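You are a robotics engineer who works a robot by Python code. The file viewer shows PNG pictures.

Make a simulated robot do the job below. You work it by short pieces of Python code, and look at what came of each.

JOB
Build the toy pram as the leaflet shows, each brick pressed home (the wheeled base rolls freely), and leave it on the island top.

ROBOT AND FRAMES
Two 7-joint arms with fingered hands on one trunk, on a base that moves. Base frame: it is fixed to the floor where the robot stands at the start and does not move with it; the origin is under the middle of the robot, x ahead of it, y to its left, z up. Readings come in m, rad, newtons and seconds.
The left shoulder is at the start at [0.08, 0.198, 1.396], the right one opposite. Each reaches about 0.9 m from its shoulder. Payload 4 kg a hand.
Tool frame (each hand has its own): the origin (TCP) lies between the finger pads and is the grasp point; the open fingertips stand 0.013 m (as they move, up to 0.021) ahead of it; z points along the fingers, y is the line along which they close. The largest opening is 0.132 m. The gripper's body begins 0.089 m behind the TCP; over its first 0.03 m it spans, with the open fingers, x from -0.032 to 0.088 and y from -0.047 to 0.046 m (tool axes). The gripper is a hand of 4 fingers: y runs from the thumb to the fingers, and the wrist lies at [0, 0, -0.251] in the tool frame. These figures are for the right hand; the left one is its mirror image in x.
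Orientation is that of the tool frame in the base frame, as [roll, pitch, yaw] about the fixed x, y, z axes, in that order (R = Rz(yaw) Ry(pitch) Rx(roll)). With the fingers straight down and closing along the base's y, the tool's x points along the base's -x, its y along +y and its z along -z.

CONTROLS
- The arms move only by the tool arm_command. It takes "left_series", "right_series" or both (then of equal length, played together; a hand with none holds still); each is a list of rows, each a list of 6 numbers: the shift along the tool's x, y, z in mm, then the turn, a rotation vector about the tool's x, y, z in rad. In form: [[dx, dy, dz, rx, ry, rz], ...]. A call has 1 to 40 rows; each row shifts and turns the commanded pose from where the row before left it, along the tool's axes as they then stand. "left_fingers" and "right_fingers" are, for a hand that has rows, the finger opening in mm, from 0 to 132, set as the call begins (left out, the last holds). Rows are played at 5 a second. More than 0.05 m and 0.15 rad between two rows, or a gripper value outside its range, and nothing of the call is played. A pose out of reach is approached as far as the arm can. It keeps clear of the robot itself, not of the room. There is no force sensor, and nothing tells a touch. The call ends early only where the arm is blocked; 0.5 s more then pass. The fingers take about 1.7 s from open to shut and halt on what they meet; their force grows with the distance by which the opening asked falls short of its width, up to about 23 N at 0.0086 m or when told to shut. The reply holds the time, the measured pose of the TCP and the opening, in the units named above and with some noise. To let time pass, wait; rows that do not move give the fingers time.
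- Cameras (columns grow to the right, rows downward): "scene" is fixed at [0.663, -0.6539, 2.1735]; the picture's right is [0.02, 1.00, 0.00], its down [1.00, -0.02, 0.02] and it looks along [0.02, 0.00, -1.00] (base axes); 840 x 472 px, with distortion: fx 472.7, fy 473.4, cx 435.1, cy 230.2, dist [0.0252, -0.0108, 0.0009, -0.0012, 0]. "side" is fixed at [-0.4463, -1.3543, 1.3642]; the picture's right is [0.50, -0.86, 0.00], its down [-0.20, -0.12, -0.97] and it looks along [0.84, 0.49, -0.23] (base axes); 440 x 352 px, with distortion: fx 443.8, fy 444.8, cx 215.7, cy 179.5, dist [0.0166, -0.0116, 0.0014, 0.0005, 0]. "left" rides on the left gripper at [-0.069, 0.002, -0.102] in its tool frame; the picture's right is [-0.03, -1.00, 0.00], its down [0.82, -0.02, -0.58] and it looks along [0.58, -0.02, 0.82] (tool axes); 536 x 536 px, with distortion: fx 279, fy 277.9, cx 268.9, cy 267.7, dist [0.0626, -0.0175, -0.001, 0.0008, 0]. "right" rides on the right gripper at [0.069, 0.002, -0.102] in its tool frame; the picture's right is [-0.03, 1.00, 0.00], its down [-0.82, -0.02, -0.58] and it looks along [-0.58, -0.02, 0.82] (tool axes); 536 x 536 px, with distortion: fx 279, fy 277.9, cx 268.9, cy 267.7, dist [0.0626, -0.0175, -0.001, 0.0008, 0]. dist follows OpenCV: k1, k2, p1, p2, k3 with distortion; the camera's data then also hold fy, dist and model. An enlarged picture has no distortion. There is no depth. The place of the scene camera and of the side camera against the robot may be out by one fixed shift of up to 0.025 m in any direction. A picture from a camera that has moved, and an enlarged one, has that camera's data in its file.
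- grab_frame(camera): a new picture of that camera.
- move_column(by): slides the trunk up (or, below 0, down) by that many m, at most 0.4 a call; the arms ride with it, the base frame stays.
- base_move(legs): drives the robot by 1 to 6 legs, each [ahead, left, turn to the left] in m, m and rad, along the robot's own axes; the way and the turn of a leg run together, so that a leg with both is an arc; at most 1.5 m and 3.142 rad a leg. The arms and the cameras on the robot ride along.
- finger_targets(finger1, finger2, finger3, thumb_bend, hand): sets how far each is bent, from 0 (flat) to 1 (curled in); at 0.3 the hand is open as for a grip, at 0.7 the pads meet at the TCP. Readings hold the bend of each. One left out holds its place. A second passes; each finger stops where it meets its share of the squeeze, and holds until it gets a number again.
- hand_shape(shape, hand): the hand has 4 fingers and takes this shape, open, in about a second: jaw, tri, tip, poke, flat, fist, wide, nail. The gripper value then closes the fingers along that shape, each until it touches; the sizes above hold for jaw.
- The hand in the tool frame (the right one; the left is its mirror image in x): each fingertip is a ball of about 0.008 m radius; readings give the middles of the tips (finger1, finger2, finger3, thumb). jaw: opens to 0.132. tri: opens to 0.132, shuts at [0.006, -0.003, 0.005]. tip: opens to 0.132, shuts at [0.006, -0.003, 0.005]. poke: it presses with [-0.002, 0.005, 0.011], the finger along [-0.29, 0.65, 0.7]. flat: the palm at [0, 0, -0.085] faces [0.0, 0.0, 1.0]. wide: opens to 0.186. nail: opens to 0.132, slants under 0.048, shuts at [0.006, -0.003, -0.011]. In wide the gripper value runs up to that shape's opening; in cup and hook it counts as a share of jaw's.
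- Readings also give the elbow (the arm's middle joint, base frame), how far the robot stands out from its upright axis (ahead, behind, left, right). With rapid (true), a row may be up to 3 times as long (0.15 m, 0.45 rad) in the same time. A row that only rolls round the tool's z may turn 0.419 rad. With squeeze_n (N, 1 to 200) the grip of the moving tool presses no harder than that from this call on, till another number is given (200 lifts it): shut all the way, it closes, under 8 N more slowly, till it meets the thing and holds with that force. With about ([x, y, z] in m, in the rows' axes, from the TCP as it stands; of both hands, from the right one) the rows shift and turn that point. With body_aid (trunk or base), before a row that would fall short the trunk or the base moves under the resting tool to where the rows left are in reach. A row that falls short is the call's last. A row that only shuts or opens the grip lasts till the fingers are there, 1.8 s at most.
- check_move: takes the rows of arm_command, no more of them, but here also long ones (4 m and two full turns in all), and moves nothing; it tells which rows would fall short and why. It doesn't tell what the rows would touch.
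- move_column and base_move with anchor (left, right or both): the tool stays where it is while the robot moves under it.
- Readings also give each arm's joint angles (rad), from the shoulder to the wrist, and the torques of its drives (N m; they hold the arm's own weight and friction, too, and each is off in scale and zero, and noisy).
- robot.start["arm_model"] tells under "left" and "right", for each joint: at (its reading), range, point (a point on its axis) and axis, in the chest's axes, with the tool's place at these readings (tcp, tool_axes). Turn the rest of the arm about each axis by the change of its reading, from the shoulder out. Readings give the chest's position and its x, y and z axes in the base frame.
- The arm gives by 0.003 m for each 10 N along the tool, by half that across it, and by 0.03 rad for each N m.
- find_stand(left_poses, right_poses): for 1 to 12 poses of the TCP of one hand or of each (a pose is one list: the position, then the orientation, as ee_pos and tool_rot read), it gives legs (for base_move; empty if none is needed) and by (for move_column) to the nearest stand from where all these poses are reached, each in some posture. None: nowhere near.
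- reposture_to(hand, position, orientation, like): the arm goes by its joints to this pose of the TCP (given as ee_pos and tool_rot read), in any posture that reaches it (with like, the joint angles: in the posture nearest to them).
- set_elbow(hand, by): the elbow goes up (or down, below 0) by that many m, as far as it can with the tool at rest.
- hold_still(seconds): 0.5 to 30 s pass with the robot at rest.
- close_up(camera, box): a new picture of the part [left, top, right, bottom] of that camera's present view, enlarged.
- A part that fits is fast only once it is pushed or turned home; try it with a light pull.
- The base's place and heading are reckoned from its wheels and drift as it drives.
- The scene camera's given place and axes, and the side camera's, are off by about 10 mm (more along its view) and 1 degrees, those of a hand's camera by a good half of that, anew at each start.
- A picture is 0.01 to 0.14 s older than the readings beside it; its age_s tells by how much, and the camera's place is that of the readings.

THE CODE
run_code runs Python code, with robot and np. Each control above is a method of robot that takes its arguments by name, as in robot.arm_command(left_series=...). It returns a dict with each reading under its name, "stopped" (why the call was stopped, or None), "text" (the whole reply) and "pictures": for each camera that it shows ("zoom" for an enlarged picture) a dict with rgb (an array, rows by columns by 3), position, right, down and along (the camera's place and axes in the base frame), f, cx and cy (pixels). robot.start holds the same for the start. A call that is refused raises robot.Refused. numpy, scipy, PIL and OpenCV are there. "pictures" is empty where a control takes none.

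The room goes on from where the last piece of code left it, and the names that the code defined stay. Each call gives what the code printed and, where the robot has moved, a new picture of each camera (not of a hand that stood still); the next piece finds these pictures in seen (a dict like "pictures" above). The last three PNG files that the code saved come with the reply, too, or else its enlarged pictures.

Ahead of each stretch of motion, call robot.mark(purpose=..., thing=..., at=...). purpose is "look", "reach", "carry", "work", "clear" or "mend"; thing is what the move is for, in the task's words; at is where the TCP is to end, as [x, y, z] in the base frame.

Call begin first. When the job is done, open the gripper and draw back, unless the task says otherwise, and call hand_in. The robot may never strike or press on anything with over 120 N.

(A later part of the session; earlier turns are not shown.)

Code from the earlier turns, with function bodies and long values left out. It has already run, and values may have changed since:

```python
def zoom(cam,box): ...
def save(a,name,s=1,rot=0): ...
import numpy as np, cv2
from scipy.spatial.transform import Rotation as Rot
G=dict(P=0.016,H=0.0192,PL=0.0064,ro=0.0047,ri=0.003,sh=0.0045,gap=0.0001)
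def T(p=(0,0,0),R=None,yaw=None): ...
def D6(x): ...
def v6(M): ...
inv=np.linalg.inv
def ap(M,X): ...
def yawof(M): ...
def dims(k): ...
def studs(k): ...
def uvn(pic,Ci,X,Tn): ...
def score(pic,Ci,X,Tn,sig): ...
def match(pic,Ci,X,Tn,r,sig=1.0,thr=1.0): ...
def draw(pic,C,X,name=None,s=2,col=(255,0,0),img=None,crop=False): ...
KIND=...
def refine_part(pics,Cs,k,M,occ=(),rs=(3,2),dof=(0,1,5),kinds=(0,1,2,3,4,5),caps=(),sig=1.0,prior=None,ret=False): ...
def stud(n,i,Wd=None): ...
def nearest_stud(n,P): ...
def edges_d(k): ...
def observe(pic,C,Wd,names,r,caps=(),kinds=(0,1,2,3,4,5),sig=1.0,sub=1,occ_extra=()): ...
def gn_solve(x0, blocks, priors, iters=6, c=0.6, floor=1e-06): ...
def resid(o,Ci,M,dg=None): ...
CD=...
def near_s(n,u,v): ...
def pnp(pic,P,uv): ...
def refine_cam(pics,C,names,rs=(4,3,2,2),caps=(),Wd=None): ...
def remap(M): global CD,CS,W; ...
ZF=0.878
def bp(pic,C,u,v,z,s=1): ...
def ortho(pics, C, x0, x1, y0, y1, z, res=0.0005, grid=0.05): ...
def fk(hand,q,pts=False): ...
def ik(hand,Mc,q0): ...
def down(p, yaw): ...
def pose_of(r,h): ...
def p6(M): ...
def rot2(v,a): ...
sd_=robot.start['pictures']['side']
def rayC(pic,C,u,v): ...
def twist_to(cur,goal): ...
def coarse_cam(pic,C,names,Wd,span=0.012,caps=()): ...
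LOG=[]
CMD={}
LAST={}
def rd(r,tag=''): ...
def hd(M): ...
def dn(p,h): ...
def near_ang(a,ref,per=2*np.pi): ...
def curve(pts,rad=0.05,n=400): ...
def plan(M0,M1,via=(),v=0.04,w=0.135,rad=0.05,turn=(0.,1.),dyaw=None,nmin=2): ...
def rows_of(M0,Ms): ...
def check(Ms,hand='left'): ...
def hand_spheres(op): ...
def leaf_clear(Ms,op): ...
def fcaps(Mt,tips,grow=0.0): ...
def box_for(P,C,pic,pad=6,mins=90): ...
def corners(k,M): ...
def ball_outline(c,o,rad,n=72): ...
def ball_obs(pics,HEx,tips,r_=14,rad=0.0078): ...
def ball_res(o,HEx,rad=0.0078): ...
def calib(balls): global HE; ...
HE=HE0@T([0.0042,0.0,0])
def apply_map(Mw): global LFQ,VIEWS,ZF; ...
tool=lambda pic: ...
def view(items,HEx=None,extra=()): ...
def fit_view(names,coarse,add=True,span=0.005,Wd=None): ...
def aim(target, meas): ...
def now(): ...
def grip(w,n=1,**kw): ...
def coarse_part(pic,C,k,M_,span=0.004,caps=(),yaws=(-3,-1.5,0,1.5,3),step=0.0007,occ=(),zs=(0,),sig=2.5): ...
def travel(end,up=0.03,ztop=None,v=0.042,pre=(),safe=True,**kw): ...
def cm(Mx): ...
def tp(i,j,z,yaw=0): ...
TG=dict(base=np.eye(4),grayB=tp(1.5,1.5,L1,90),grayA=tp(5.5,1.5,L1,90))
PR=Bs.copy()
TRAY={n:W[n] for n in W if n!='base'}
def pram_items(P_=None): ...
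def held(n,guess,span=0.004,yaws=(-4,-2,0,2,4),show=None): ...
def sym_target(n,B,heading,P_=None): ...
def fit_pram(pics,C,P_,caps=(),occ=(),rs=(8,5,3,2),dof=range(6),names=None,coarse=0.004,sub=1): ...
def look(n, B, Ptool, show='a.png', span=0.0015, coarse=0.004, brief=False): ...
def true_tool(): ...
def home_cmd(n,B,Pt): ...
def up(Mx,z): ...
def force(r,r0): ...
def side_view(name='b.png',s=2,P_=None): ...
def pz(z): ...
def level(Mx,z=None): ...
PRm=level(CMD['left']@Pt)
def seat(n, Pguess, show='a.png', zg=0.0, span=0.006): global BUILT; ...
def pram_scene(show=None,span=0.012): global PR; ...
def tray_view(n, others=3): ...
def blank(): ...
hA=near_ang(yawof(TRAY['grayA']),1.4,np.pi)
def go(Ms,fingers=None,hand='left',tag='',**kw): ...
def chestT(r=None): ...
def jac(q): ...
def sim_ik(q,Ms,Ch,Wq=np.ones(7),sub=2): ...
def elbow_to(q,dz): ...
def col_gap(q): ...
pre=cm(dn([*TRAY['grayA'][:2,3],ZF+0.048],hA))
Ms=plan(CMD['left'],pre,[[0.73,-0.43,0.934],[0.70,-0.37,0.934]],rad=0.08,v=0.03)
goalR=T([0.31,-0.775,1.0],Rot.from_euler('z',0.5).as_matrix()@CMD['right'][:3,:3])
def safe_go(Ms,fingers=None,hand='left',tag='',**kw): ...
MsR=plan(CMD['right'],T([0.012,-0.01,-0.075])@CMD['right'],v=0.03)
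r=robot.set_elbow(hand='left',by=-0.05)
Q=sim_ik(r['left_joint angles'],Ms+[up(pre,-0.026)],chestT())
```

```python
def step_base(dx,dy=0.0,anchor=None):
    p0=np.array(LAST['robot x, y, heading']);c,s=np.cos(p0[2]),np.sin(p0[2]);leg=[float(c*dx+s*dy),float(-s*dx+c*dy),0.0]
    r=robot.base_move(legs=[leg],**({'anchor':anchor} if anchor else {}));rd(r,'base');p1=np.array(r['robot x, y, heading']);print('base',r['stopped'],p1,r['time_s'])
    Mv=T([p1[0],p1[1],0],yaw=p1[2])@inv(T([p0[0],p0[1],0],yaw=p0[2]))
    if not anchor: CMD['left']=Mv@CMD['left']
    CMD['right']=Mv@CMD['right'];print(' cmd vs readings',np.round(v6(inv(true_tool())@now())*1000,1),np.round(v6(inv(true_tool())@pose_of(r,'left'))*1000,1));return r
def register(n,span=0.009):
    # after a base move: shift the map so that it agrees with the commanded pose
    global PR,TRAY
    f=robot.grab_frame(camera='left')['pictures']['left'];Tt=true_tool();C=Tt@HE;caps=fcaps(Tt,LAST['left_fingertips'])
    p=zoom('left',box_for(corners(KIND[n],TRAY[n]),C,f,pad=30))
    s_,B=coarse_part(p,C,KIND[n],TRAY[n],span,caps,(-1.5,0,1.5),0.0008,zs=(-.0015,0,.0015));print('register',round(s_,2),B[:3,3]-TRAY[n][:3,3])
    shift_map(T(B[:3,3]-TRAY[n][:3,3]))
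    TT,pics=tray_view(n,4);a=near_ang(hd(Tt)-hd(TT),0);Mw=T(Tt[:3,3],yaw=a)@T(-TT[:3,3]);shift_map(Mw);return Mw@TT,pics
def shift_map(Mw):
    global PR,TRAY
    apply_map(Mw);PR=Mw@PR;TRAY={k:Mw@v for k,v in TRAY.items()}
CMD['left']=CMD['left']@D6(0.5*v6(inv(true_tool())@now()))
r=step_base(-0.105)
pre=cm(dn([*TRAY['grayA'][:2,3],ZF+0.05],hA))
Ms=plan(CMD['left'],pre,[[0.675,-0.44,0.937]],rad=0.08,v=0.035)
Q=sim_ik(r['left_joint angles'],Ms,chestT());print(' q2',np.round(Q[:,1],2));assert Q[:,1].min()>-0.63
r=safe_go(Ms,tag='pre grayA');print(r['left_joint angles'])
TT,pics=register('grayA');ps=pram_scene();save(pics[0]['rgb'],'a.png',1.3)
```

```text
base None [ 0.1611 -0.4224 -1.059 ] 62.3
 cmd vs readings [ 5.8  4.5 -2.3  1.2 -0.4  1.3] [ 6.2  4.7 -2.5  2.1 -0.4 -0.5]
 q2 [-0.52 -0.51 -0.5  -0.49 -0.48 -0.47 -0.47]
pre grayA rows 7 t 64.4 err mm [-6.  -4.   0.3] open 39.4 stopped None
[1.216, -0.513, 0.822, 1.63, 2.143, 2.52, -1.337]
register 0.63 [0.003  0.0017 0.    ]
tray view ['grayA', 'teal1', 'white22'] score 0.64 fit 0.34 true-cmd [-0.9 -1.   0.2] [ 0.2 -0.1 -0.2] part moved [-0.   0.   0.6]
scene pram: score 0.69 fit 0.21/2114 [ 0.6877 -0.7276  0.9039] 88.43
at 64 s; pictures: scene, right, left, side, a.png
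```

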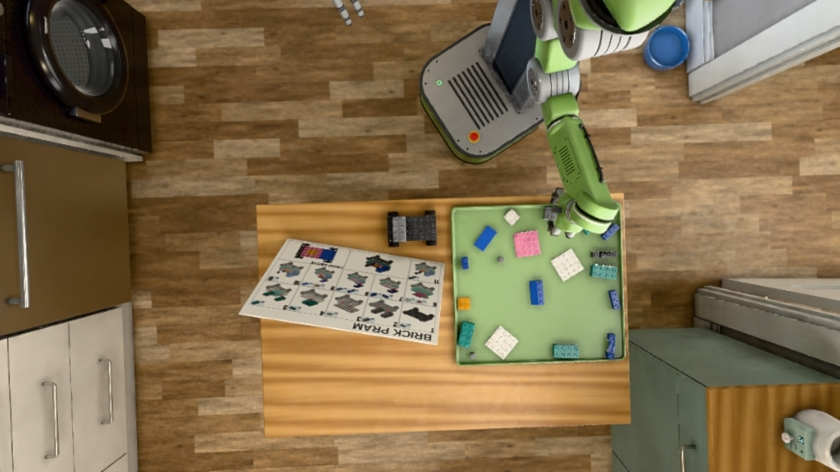

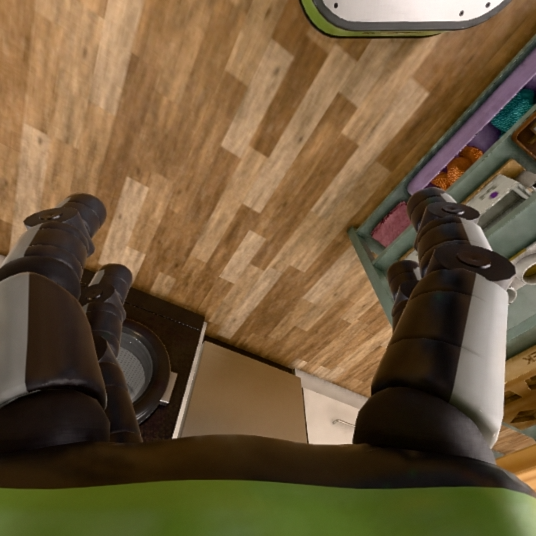

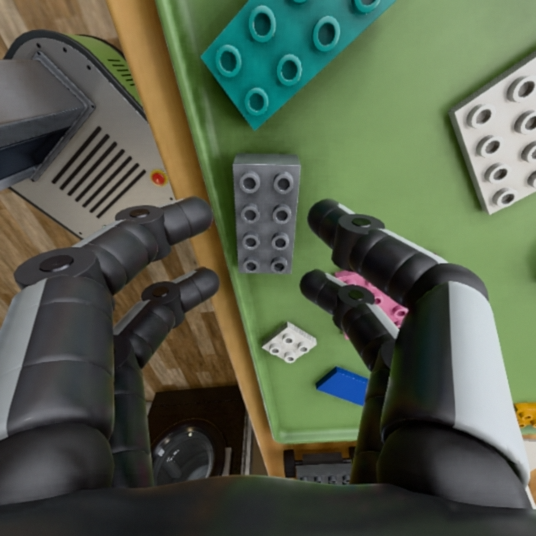

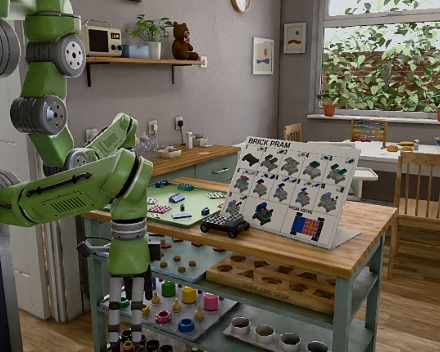

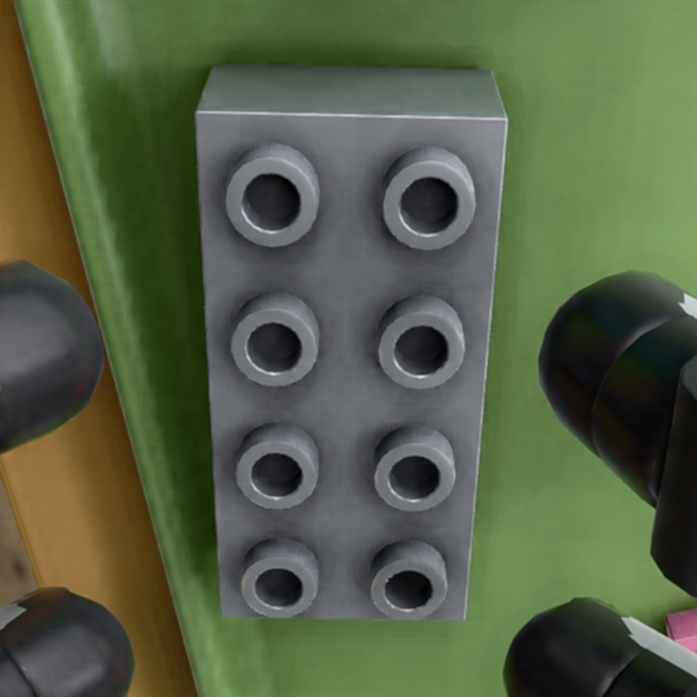

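```python
hA=near_ang(yawof(TRAY['grayA']),1.4,np.pi);c=TRAY['grayA'][:3,3]
def gp(s,z): return dn([c[0],c[1],ZF+z],hA)@T([0,-s,0])
Ms=[aim(gp(s,z),TT) for s,z in((0.001,0.045),(0.0025,0.035),(0.0025,0.029),(0.0035,0.0275),(0.008,0.027),(0.012,0.0255),(0.014,0.0225))]
r=go(Ms,tag='hook')
r=grip(24)
HB,p=held('grayA',inv(gp(0.014,0.0235))@T(gp(0.014,0)[:3,3]-c)@TRAY['grayA'],show='a.png')
```

```text
hook rows 7 t 66.2 err mm [-5.9 -4.8  0.6] open 39.5 stopped None
grip 24 rows 1 t 67.5 err mm [-5.  -4.   8.6] open 23.9 stopped None
held grayA score 0.29 fit 0.30 N 393 pos [ 0.  -1.5 31.7] vs guess [ -0.   -1.5  -8.2  10.2   8.7 -27.3]
at 68 s; pictures: scene, left, side, a.png
```

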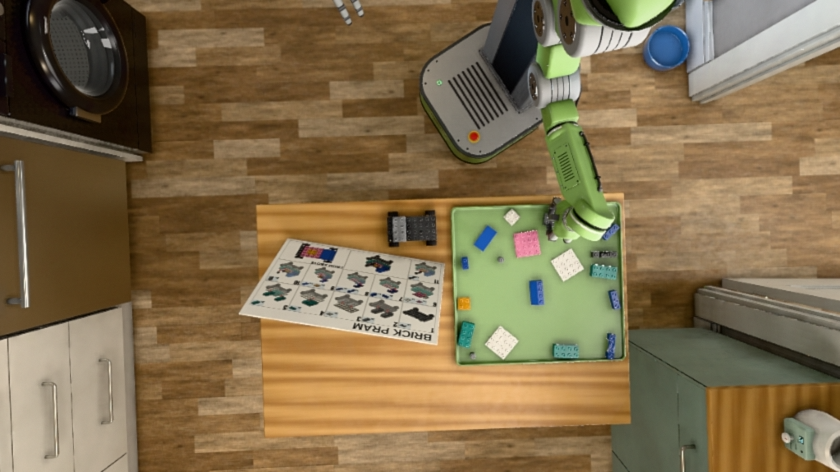

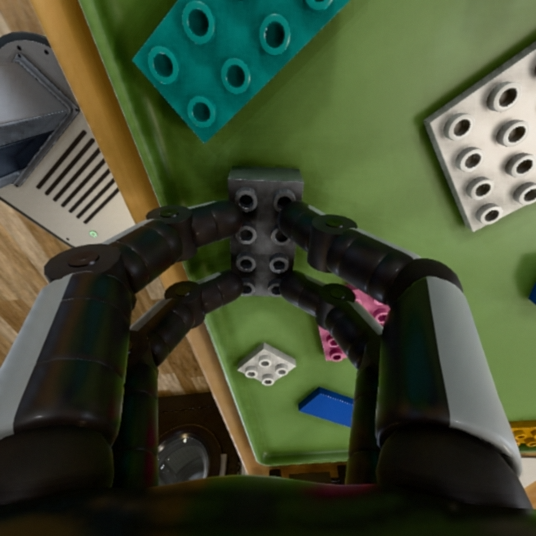

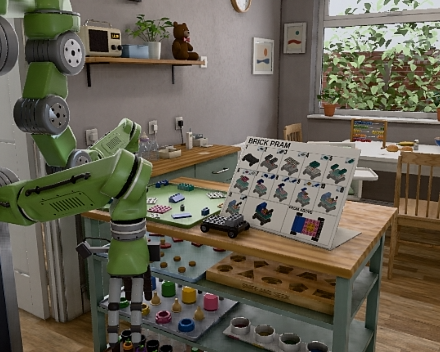

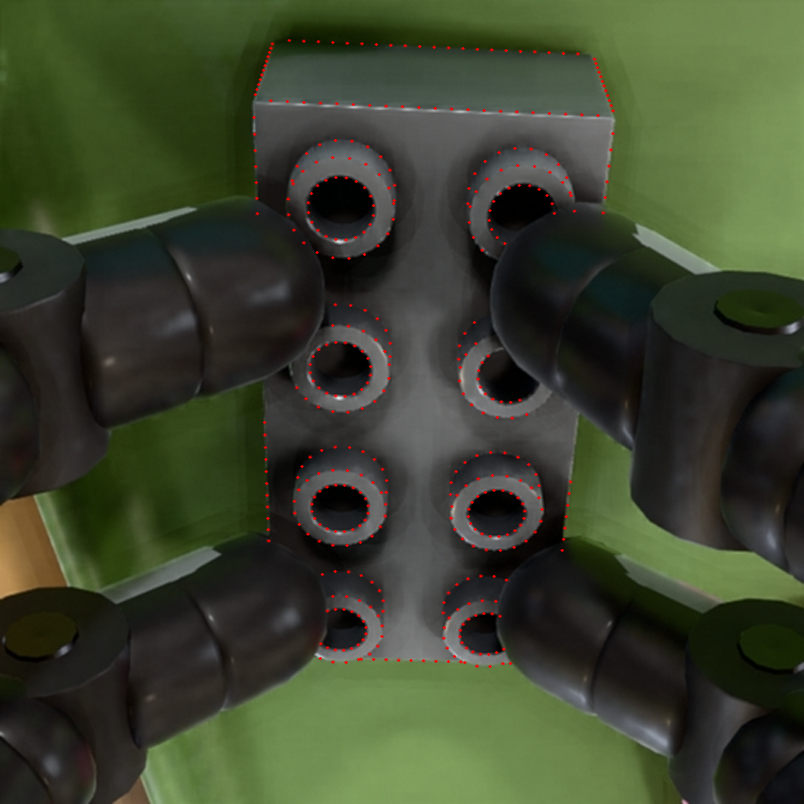

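```python
for e in LOG[-3:]: print(e[0],e[1]['left_fingertips'],e[1]['left_bend'],e[1]['left_joint torques'],e[1]['left_ee_pos'],e[1]['left_tool_rot'])
print(force(LAST,LOG[-2][1]))
ims=[]
for p in(zoom('left',[150,170,280,300]),zoom('left',[250,170,380,300])):
    X=np.vstack([ball_outline(np.array(t),HE[:3,3],0.0078)[0] for t in LAST['left_fingertips']]);p['rgb']=(255*(p['rgb']/255.)**0.5).astype(np.uint8);ims.append(draw(p,HE,X,None,1.4))
save(np.hstack(ims),'a.png')
a=zoom('scene',[530,195,590,240]);save((255*(a['rgb']/255.)**0.7).astype(np.uint8),'b.png',1.5)
a=zoom('side',[120,180,175,224]);save((255*(a['rgb']/255.)**0.7).astype(np.uint8),'c.png',2)
```

```text
pre grayA [[-0.0187, 0.0276, 0.0054], [0.0174, 0.028, 0.0047], [0.0184, -0.0282, 0.0044], [-0.0187, -0.0285, 0.0053]] [0.58, 0.58, 0.58, 0.58] [-0.16, 5.56, 10.83, 8.68, 0.18, -0.16, 0.32] [0.6666, -0.3499, 0.9338] [3.139, -0.001, -1.753]
hook [[-0.0187, 0.0276, 0.0054], [0.0174, 0.028, 0.0047], [0.0184, -0.0282, 0.0044], [-0.0187, -0.0285, 0.0053]] [0.58, 0.58, 0.58, 0.58] [-0.39, 5.78, 10.75, 9.51, 0.35, -0.19, 0.39] [0.6835, -0.3521, 0.9064] [3.139, -0.003, -1.75]
grip 24 [[-0.0176, 0.0149, 0.0022], [0.0181, 0.016, 0.003], [0.018, -0.0183, 0.0026], [-0.0176, -0.0147, 0.0041]] [0.67, 0.66, 0.65, 0.64] [-0.85, 0.35, 4.09, 2.65, 0.09, 0.1, 0.35] [0.6844, -0.3513, 0.9144] [-3.131, 0.002, -1.752]
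18.5
at 68 s; pictures: a.png, b.png, c.png
```

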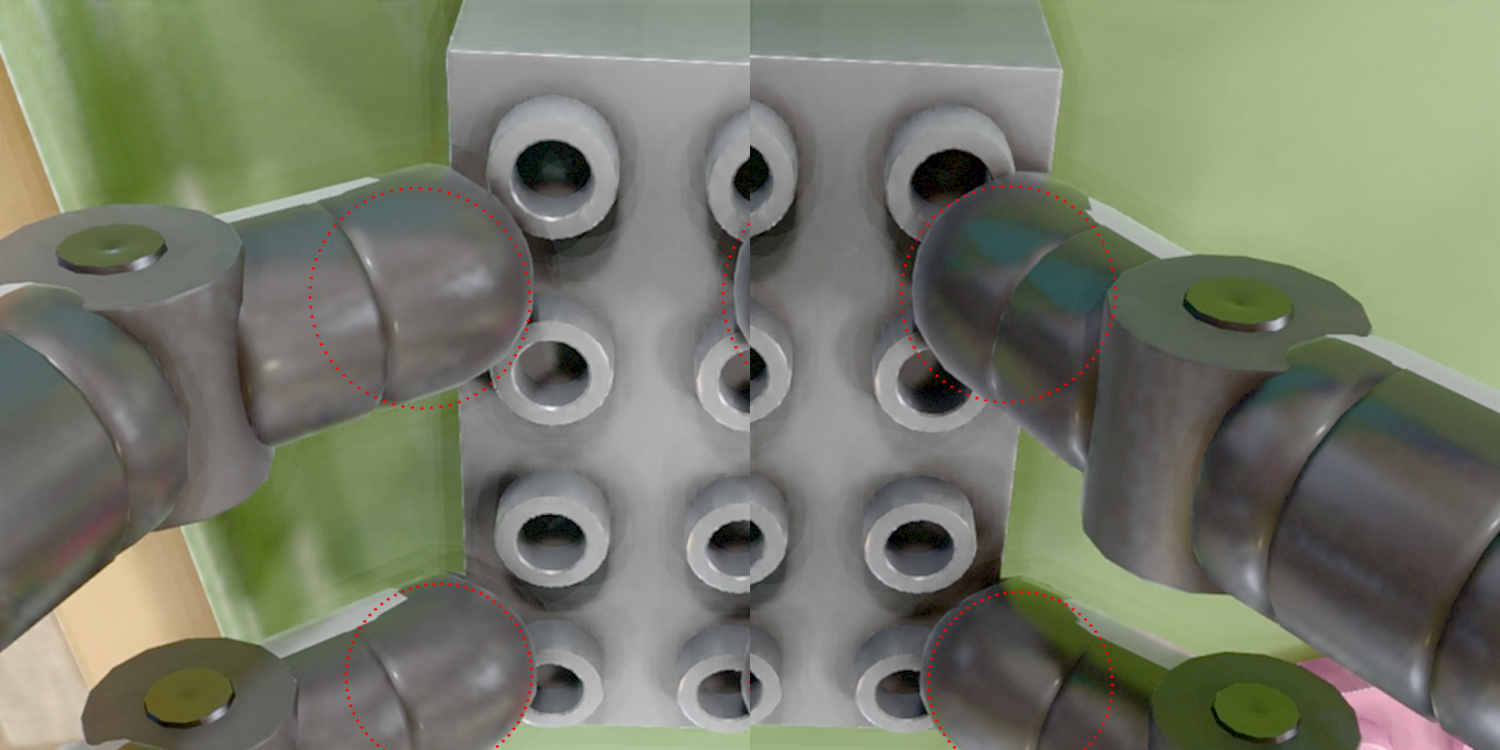

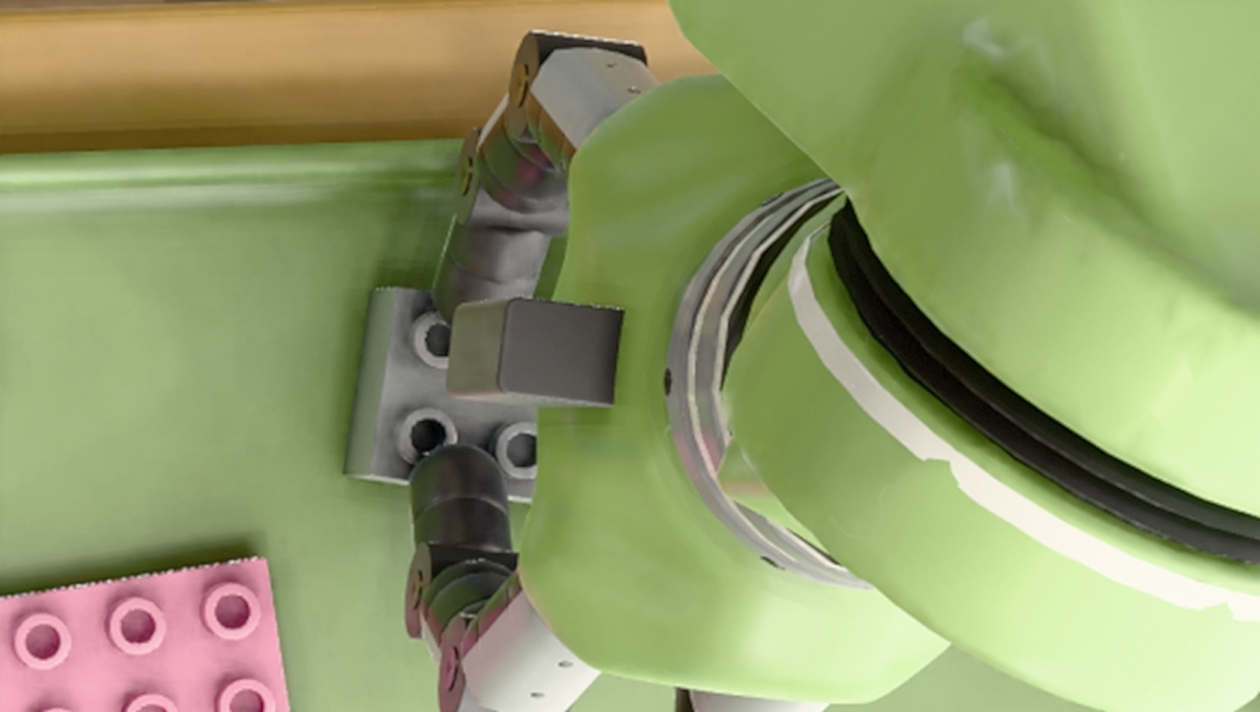

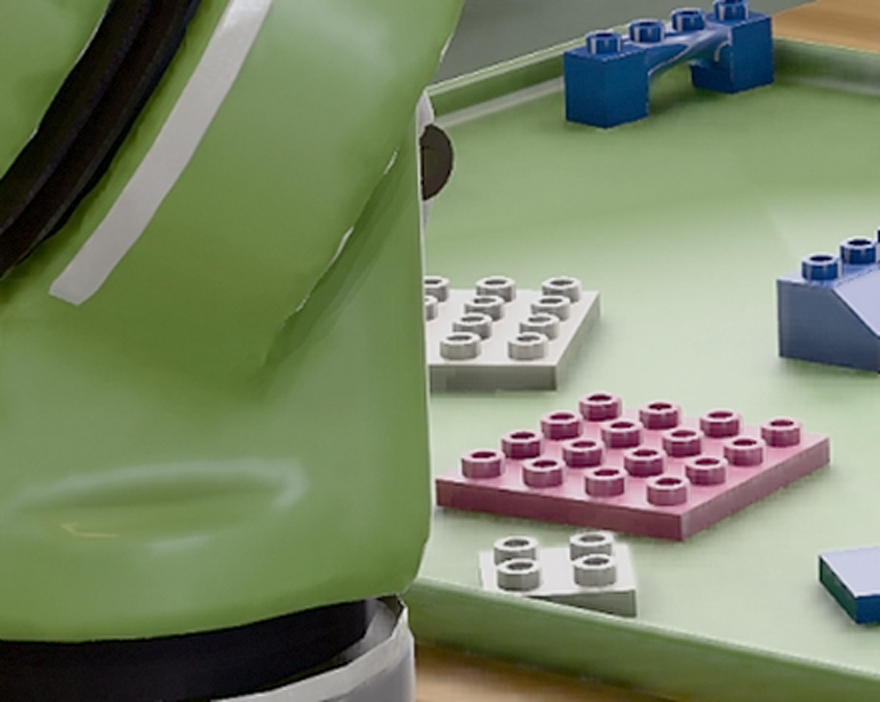

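```python
robot.mark(purpose='mend',thing='grey 2x4 brick',at=[float(v) for v in CMD['left'][:3,3]])
TRAY['grayA']=level(up(true_tool(),0.0086)@HB,ZF)
Cp=CMD['left'].copy()
r=go([up(Cp,0.008),up(Cp,0.012)],fingers=40,tag='ease, reopen');print(r['left_fingertips'])
TT,pics=tray_view('grayA');print(TRAY['grayA'][:3,3],np.degrees(yawof(TRAY['grayA'])))
hA=near_ang(yawof(TRAY['grayA']),1.4,np.pi);c=TRAY['grayA'][:3,3]
r=go(plan(CMD['left'],aim(gp(0.001,0.0195),TT),v=0.008),tag='down');rb=dict(r)
r=grip(25,squeeze_n=5);print(r['left_fingertips'],r['left_bend'],force(r,rb))
HB,p=held('grayA',inv(gp(0.001,0.0195))@TRAY['grayA'],show='a.png')
```

```text
ease, reopen rows 2 t 68.4 err mm [-5.9 -4.6 -1.5] open 40.5 stopped None
[[-0.0182, 0.0274, 0.0044], [0.0184, 0.0286, 0.0044], [0.0182, -0.0277, 0.0052], [-0.0182, -0.0276, 0.0058]]
tray view ['grayA', 'teal1', 'white22', 'tile'] score 0.62 fit 0.49 true-cmd [-2.8 -2.5 -0.5] [ 1.  -1.9 -8.3] part moved [-0.   0.  -3.4]
[ 0.69   -0.3491  0.8833] 77.85242387483642
down rows 4 t 69.6 err mm [-6.6 -4.7 -0.3] open 40.6 stopped None
grip 25 rows 1 t 71.1 err mm [-6.6 -4.7  3.6] open 25.2 stopped None
[[-0.0184, 0.0194, 0.0044], [0.0179, 0.019, 0.0033], [0.018, -0.0185, 0.0036], [-0.0178, -0.0185, 0.005]] [0.64, 0.64, 0.64, 0.63] 2.1
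held grayA score 0.71 fit 0.26 N 493 pos [ 0.7  0.  22.5] vs guess [-0.7 -1.  -3.   3.6  4.4 -4.4]
at 71 s; pictures: scene, left, side, a.png
```

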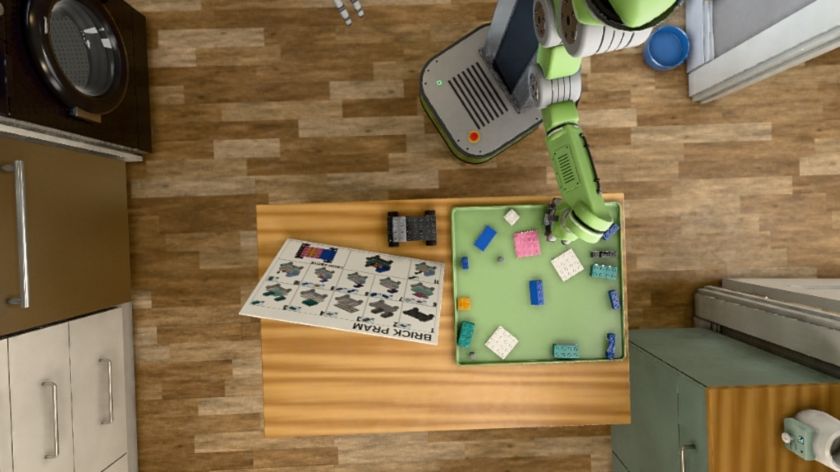

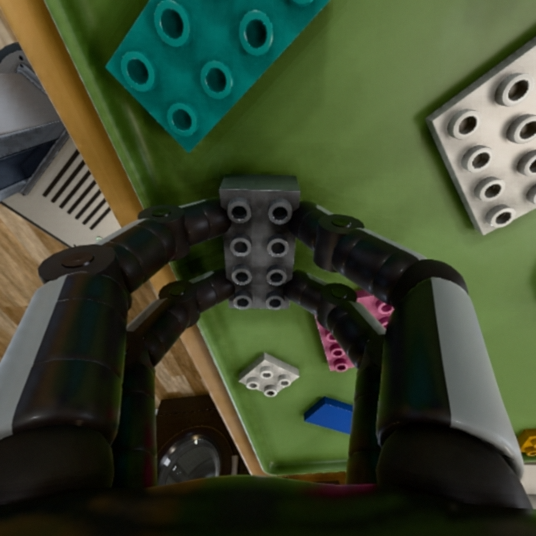

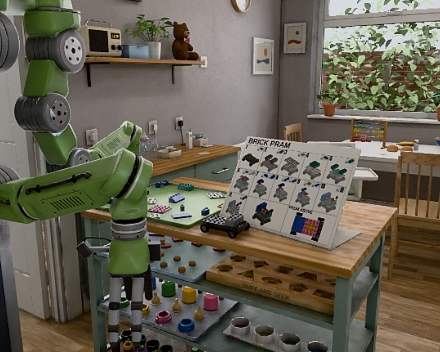

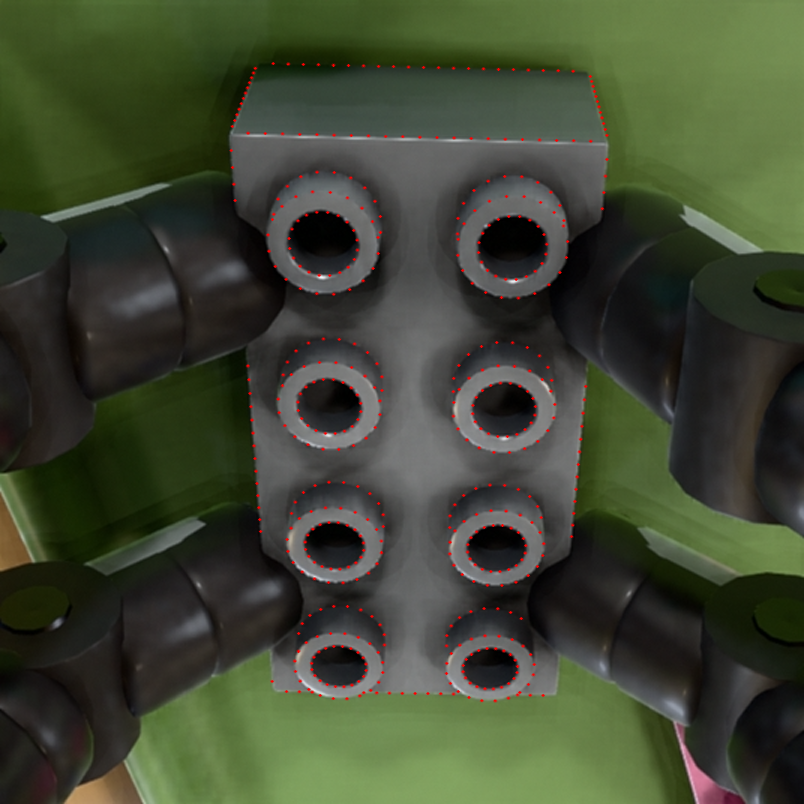

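```python
def q2min(Ms): return round(float(sim_ik(LAST['left_joint angles'],[T(LAST['left_ee_pos']-CMD['left'][:3,3])@m for m in Ms],chestT())[:,1].min()),2)
ps=pram_scene();print(sym_target('grayA',HB,0))
end=cm(PR@TG['grayA']@T([0,0,0.008])@inv(HB));a=CMD['left'][:3,3];b=end[:3,3]
Ms=plan(CMD['left'],end,[[a[0]+0.005,a[1],0.955],[0.73,-0.46,0.962],[b[0],b[1]+0.004,0.968]],rad=0.06,turn=(0.1,0.85));print(len(Ms),leaf_clear(Ms,0.03),q2min(Ms))
robot.mark(purpose='carry',thing='grey 2x4 brick',at=[float(v) for v in b])
r=safe_go(Ms,tag='hover grayA');r0=dict(r)
HB,Pt,d=look('grayA',HB,inv(true_tool())@PR)
print(np.round(v6(inv(CMD['left'])@PR@inv(Pt))*1000,1),r['left_fingertips'])
```

```text
scene pram: score 0.69 fit 0.21/2111 [ 0.6877 -0.7276  0.9039] 88.43
0.02302147918875288
15 0.06925158326360147 -0.44
hover grayA rows 15 t 74.6 err mm [-6.1 -3.1 -0.2] open 23.2 stopped None
held grayA score 0.50 fit 0.31 N 502 pos [-0.5 -0.3 24.2] vs guess [  1.2  -0.3  -1.7 -18.9 -60.4   9.8]
pram fit 0.52 N 792 sd [0.05 0.07 0.11 3.27 2.35 1.1 ] | part off (pram axes) mm [ 0.05 -1.65  6.57] mrad [-66.1  18.6  10.3]
[ 0.4 -1.2 -0.3 -0.4 -5.7 -0.5] [[-0.0182, 0.02, 0.0046], [0.0179, 0.0196, 0.0056], [0.0174, -0.0207, 0.005], [-0.0178, -0.0185, 0.005]]
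at 75 s; pictures: scene, left, side, a.png
```

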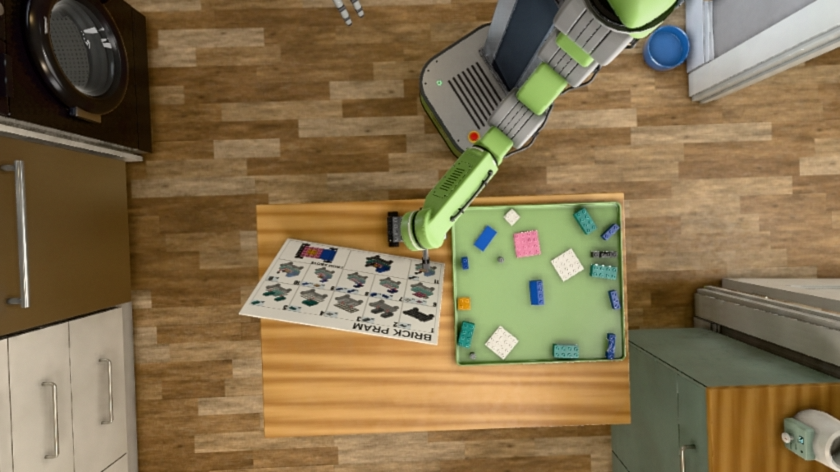

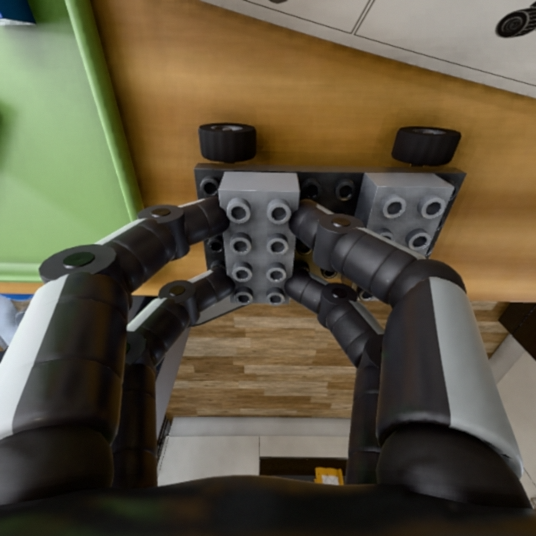

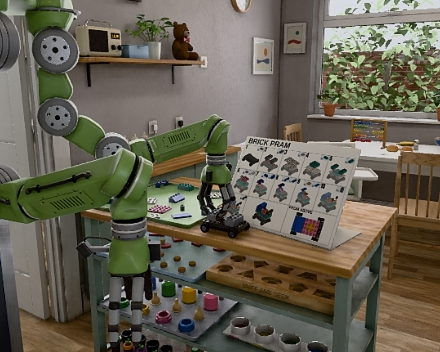

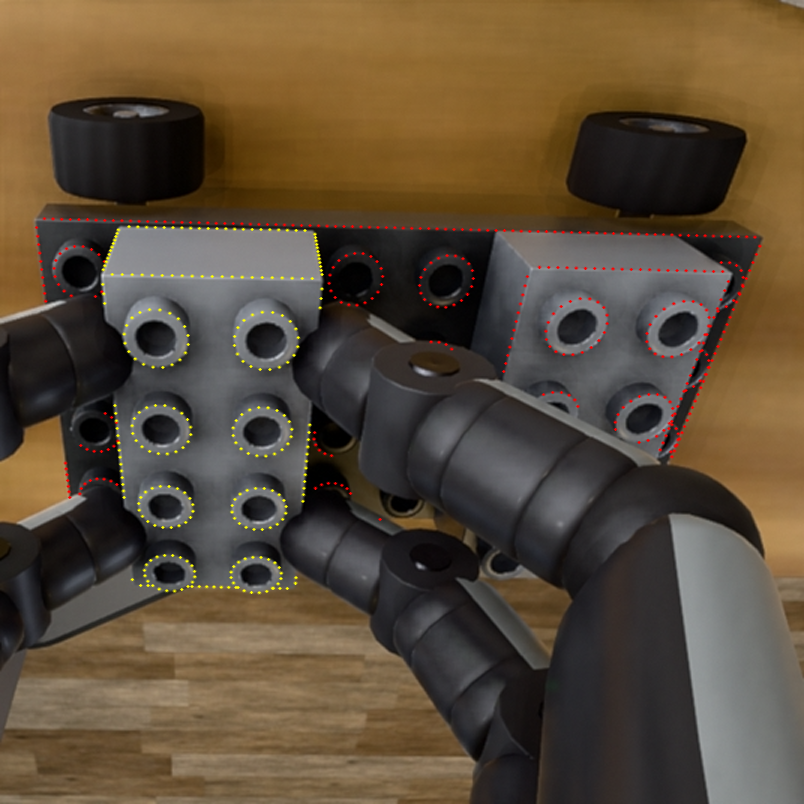

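```python
def align(n,z,rows=3,show=None):
    global HB,Pt,d
    HC=home_cmd(n,HB,Pt);Cp=CMD['left'].copy();Pm=Cp@Pt
    r=go(plan(Cp,up(HC,z),v=0.01,w=0.04,nmin=rows),tag='align')
    HB,Pt,d=look(n,HB,inv(CMD['left'])@Pm,show=show,coarse=0.002);return r
robot.mark(purpose='work',thing='grey 2x4 brick',at=[float(v) for v in home_cmd('grayA',HB,Pt)[:3,3]])
r=align('grayA',0.0058);blank()
```

```text
align rows 3 t 75.7 err mm [-5.8 -3.5  0.3] open 26.0 stopped None
held grayA score 0.67 fit 0.32 N 512 pos [-0.7 -0.4 24. ] vs guess [  0.3  -0.1   0.2   3.2 -14.2  -1.8]
pram fit 0.55 N 846 sd [0.04 0.07 0.1  2.73 2.29 1.13] | part off (pram axes) mm [-0.56 -0.56  6.15] mrad [-16.   -7.5  -0.6]
at 76 s; pictures: scene, left, side, n.png
```

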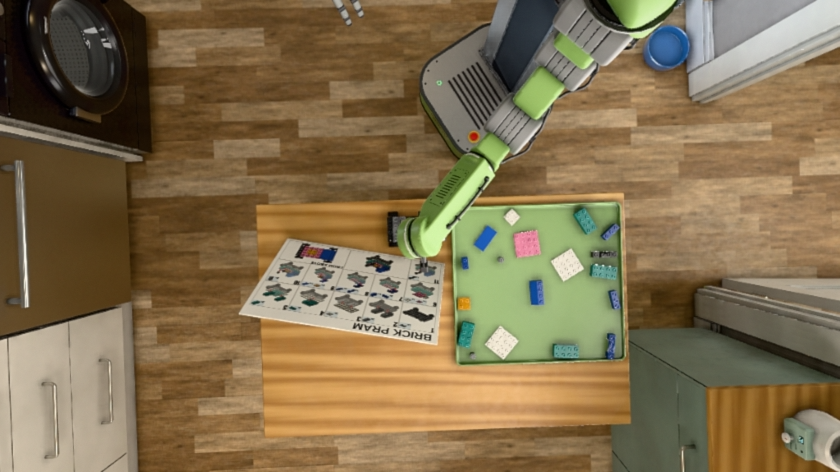

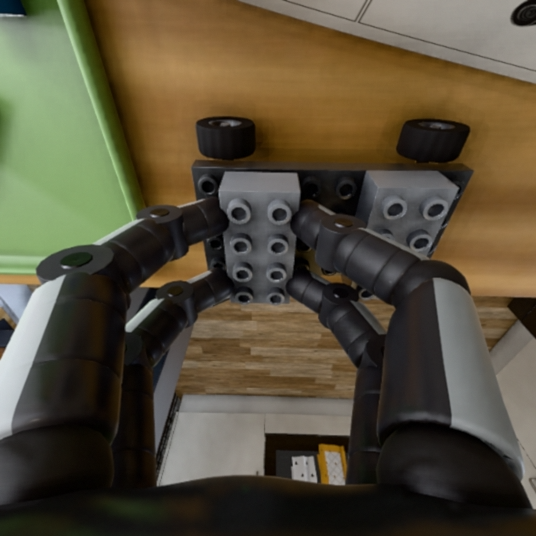

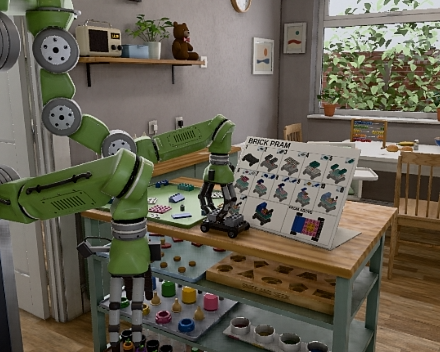

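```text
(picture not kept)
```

```python
def setdown(n,z=0.0015,show=None,bias=(0,0)):
    global HB,Pt,d,PRm
    HC=T(PR[:3,:3]@np.r_[bias,0])@home_cmd(n,HB,Pt);Cp=CMD['left'].copy();PRm=Cp@Pt;z0=d[2]
    zs=[max(0.0056,z0-0.0012)]+([0.0052] if z0>0.0075 else [])+[0.0038,z]
    r=go([up(HC,x) for x in zs],tag='set down')
    HB,Pt,d=look(n,HB@T([0,0,0.0005]),inv(up(CMD['left'],0.001))@PRm,show=show,coarse=0.002);print('F',force(r,r0));return r
r=setdown('grayA');side_view();
```

```text
set down rows 3 t 76.8 err mm [-5.1 -5.2  1.8] open 23.6 stopped None
held grayA score 0.64 fit 0.34 N 508 pos [-0.7 -0.1 22.8] vs guess [ 0.1  0.3  0.7  2.1 -0.2 -1. ]
pram fit 0.56 N 766 sd [0.05 0.07 0.1  2.99 2.13 1.14] | part off (pram axes) mm [0.16 0.27 3.31] mrad [0.6 0.5 1.5]
F 1.4
at 77 s; pictures: scene, left, side, b.png
```

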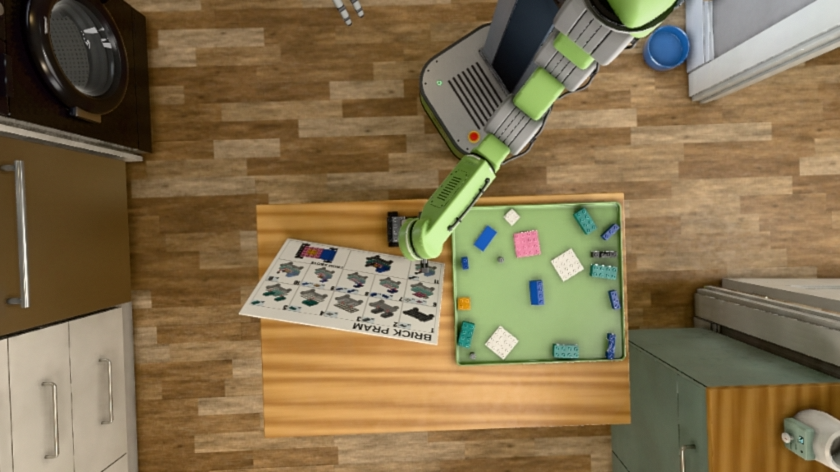

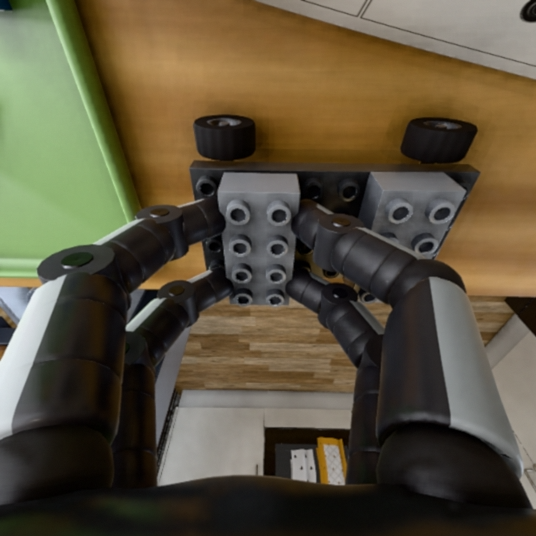

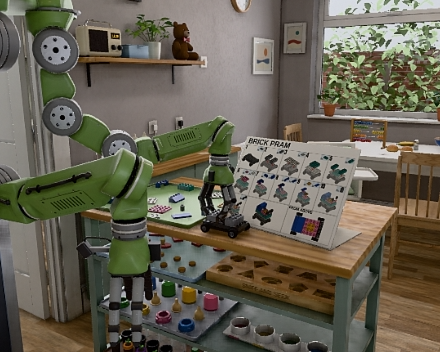

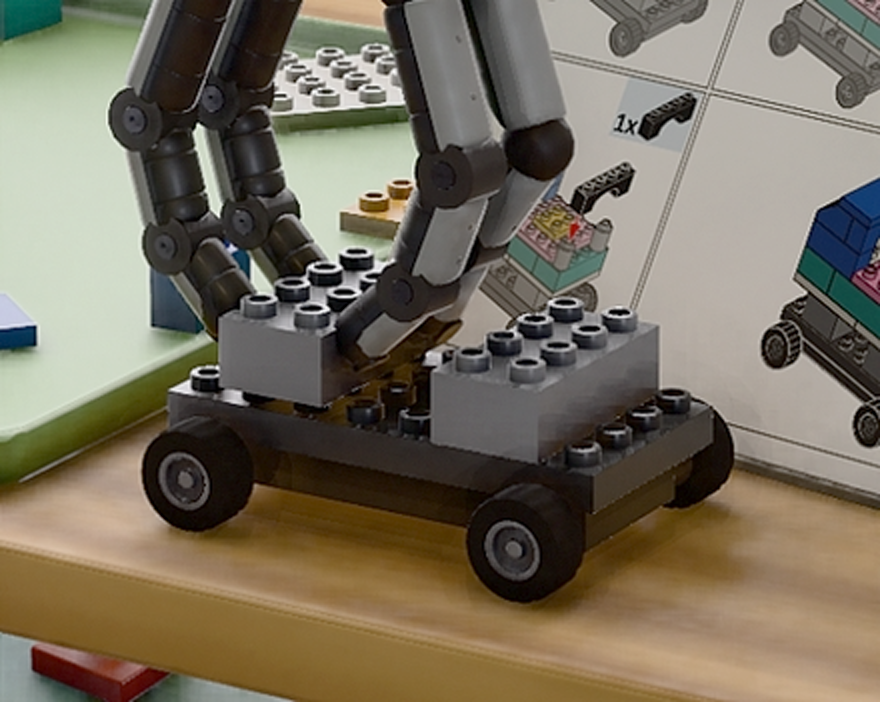

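```python
def topz(n): return TG[n][2,3]+dims(KIND[n])[2]+(0 if KIND[n][0]=='tile' else G['sh'])
def press_pose(n,Pm,z,off=(0,0),head=None):
    c=ap(Pm,TG[n][:3,3]+[off[0],off[1],0]);h=near_ang(yawof(Pm),hd(CMD['left']) if head is None else np.radians(head),np.pi/2)
    return dn([c[0],c[1],Pm[2,3]+topz(n)+0.013+z],h)
def release(n,op,z=0.012,off=(0,0),head=None,show=None,zg=0.0034,wait=1,v=0.014):
    global PRm,Pt,d,r0
    PRm=level(CMD['left']@Pt,PRm[2,3]);Cp=CMD['left'].copy();e=press_pose(n,PRm,z,off,head)
    r=go([Cp]*wait+[up(Cp,0.001)]+plan(up(Cp,0.001),e,[Cp[:3,3]+[0,0,0.8*(e[2,3]-Cp[2,3])]],v=v,rad=0.01,turn=(0.45,1)),fingers=op,tag='let go');r0=dict(r)
    B_,Pt,d=seat(n,inv(CMD['left'])@PRm,show=show,zg=zg);print(' rolled',np.round(v6(inv(PRm)@CMD['left']@Pt)*1000,1));PRm=level(CMD['left']@Pt);return r
def press(n,depth,op=3,off=(0,0),head=None,show=None,wait=1,check_seat=True):
    global Pt,d,PP
    PP=lambda z,Pm=PRm.copy(),h=np.degrees(hd(CMD['left'])) if head is None else head:press_pose(n,Pm,z,off,h)
    z0=CMD['left'][2,3]-PP(0)[2,3];zs=[z0]*wait+list(np.linspace(min(z0,0.0095),-depth,int(np.ceil((0.0095+depth)/0.004))+1))
    r=go([PP(z) for z in zs],fingers=op,tag='press');print(' F',force(r,r0),r['left_fingertips'])
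    if check_seat:
        B_,Pt,d=seat(n,inv(up(CMD['left'],depth+0.002))@PRm,show=show);print(' give/roll',np.round(v6(inv(PRm)@CMD['left']@Pt)*1000,1))
    return r
def side_zoom(n,name='b.png',pad=4,s=2,g=0.6):
    a=zoom('side',box_for(corners(KIND[n],PR@TG[n]),CD,sd_,pad=pad));save((255*(a['rgb']/255.)**g).astype(np.uint8),name,s);return a
r=release('grayA',38)
assert 0.002<d[2]<0.0042 and abs(d[:2]).max()<0.001
r=press('grayA',0.010);side_zoom('grayA');
```

```text
let go rows 5 t 79.1 err mm [-6.9 -5.6  0.7] open 37.4 stopped None
seat grayA pram 0.48/1426 part 0.70 0.32/558 off mm [0.04 0.3  3.26] mrad [ 4.7 -1.6  0.8]
 rolled [ 0.3 -1.   0.3  1.8  2.8  1.7]
press rows 7 t 81.0 err mm [-4.6 -6.3 11. ] open 9.7 stopped None
 F 21.4 [[-0.0184, 0.0137, 0.005], [0.018, 0.0141, 0.0055], [0.0175, -0.013, 0.0063], [-0.0178, -0.0107, 0.005]]
seat grayA pram 0.50/910 part 0.54 0.33/303 off mm [ 0.26 -0.1   2.58] mrad [-1.5 -3.2 -3.6]
 give/roll [ -0.4   1.2 -11.9  14.1  -6.7   6.2]
at 81 s; pictures: scene, left, side, b.png
```

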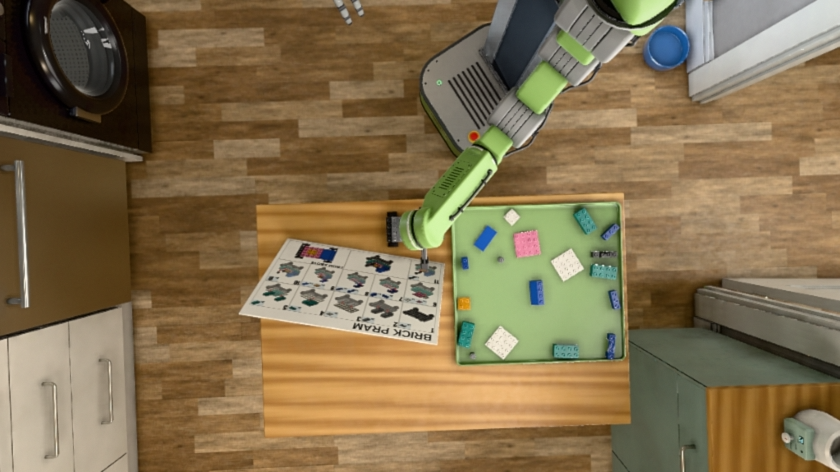

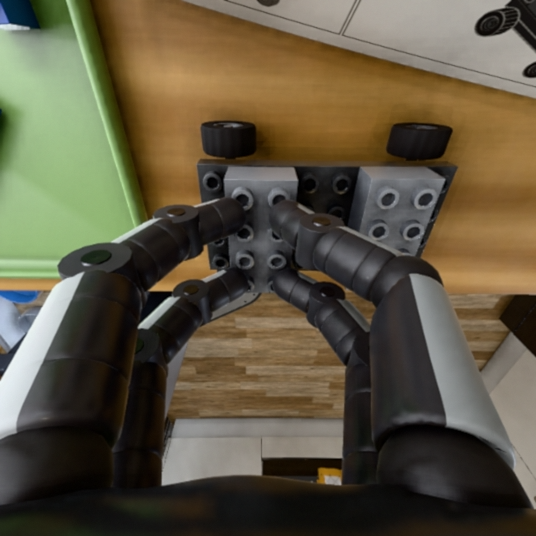

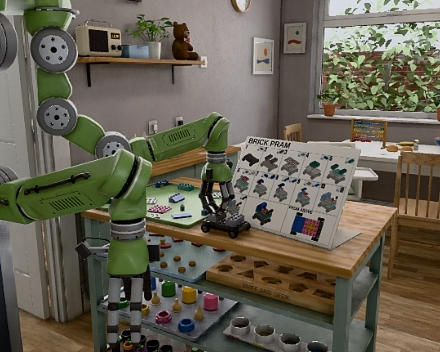

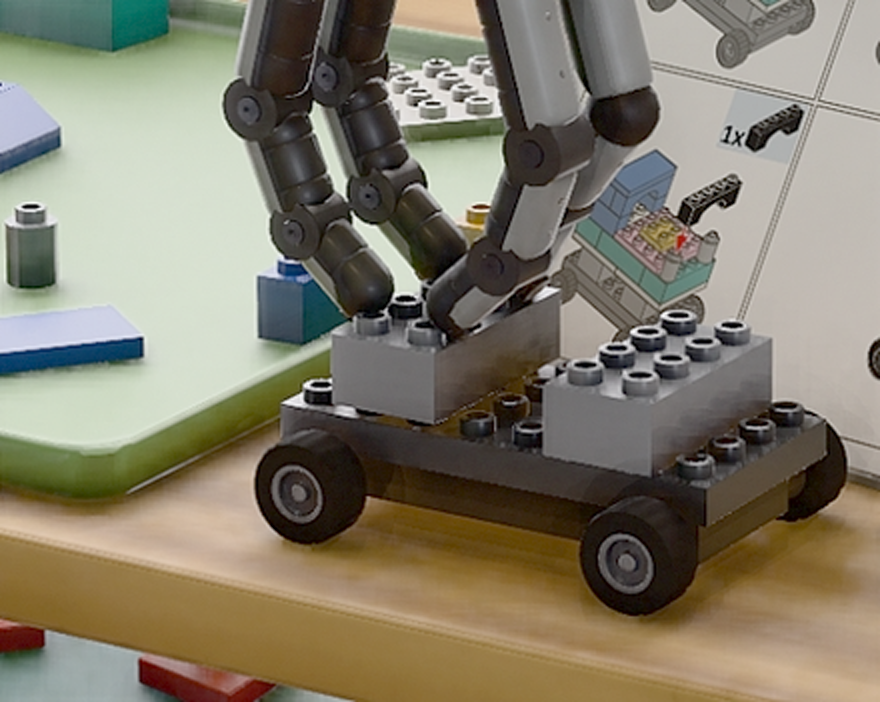

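```python
def more(n,depth,show=None):
    global Pt,d
    z0=CMD['left'][2,3]-PP(0)[2,3];k=int(np.ceil((z0+depth)/0.0035))
    r=go([PP(z) for z in np.linspace(z0,-depth,k+1)[1:]],tag='press more');print(' F',force(r,r0),r['left_fingertips'])
    B_,Pt,d=seat(n,Pt,show=show);print(' give/roll',np.round(v6(inv(PRm)@CMD['left']@Pt)*1000,1));return r
r=more('grayA',0.016);side_zoom('grayA');
```

```text
press more rows 2 t 81.7 err mm [-5.4 -7.5 15.5] open 9.8 stopped None
 F 27.1 [[-0.0184, 0.0137, 0.005], [0.018, 0.0141, 0.0055], [0.0178, -0.0138, 0.0051], [-0.0178, -0.0107, 0.005]]
seat grayA pram 0.49/910 part 0.59 0.35/294 off mm [ 0.04  0.29 -0.38] mrad [-0.6  1.8  1. ]
 give/roll [ -0.2   1.  -15.   15.   -7.8   1. ]
at 82 s; pictures: scene, side, b.png
```

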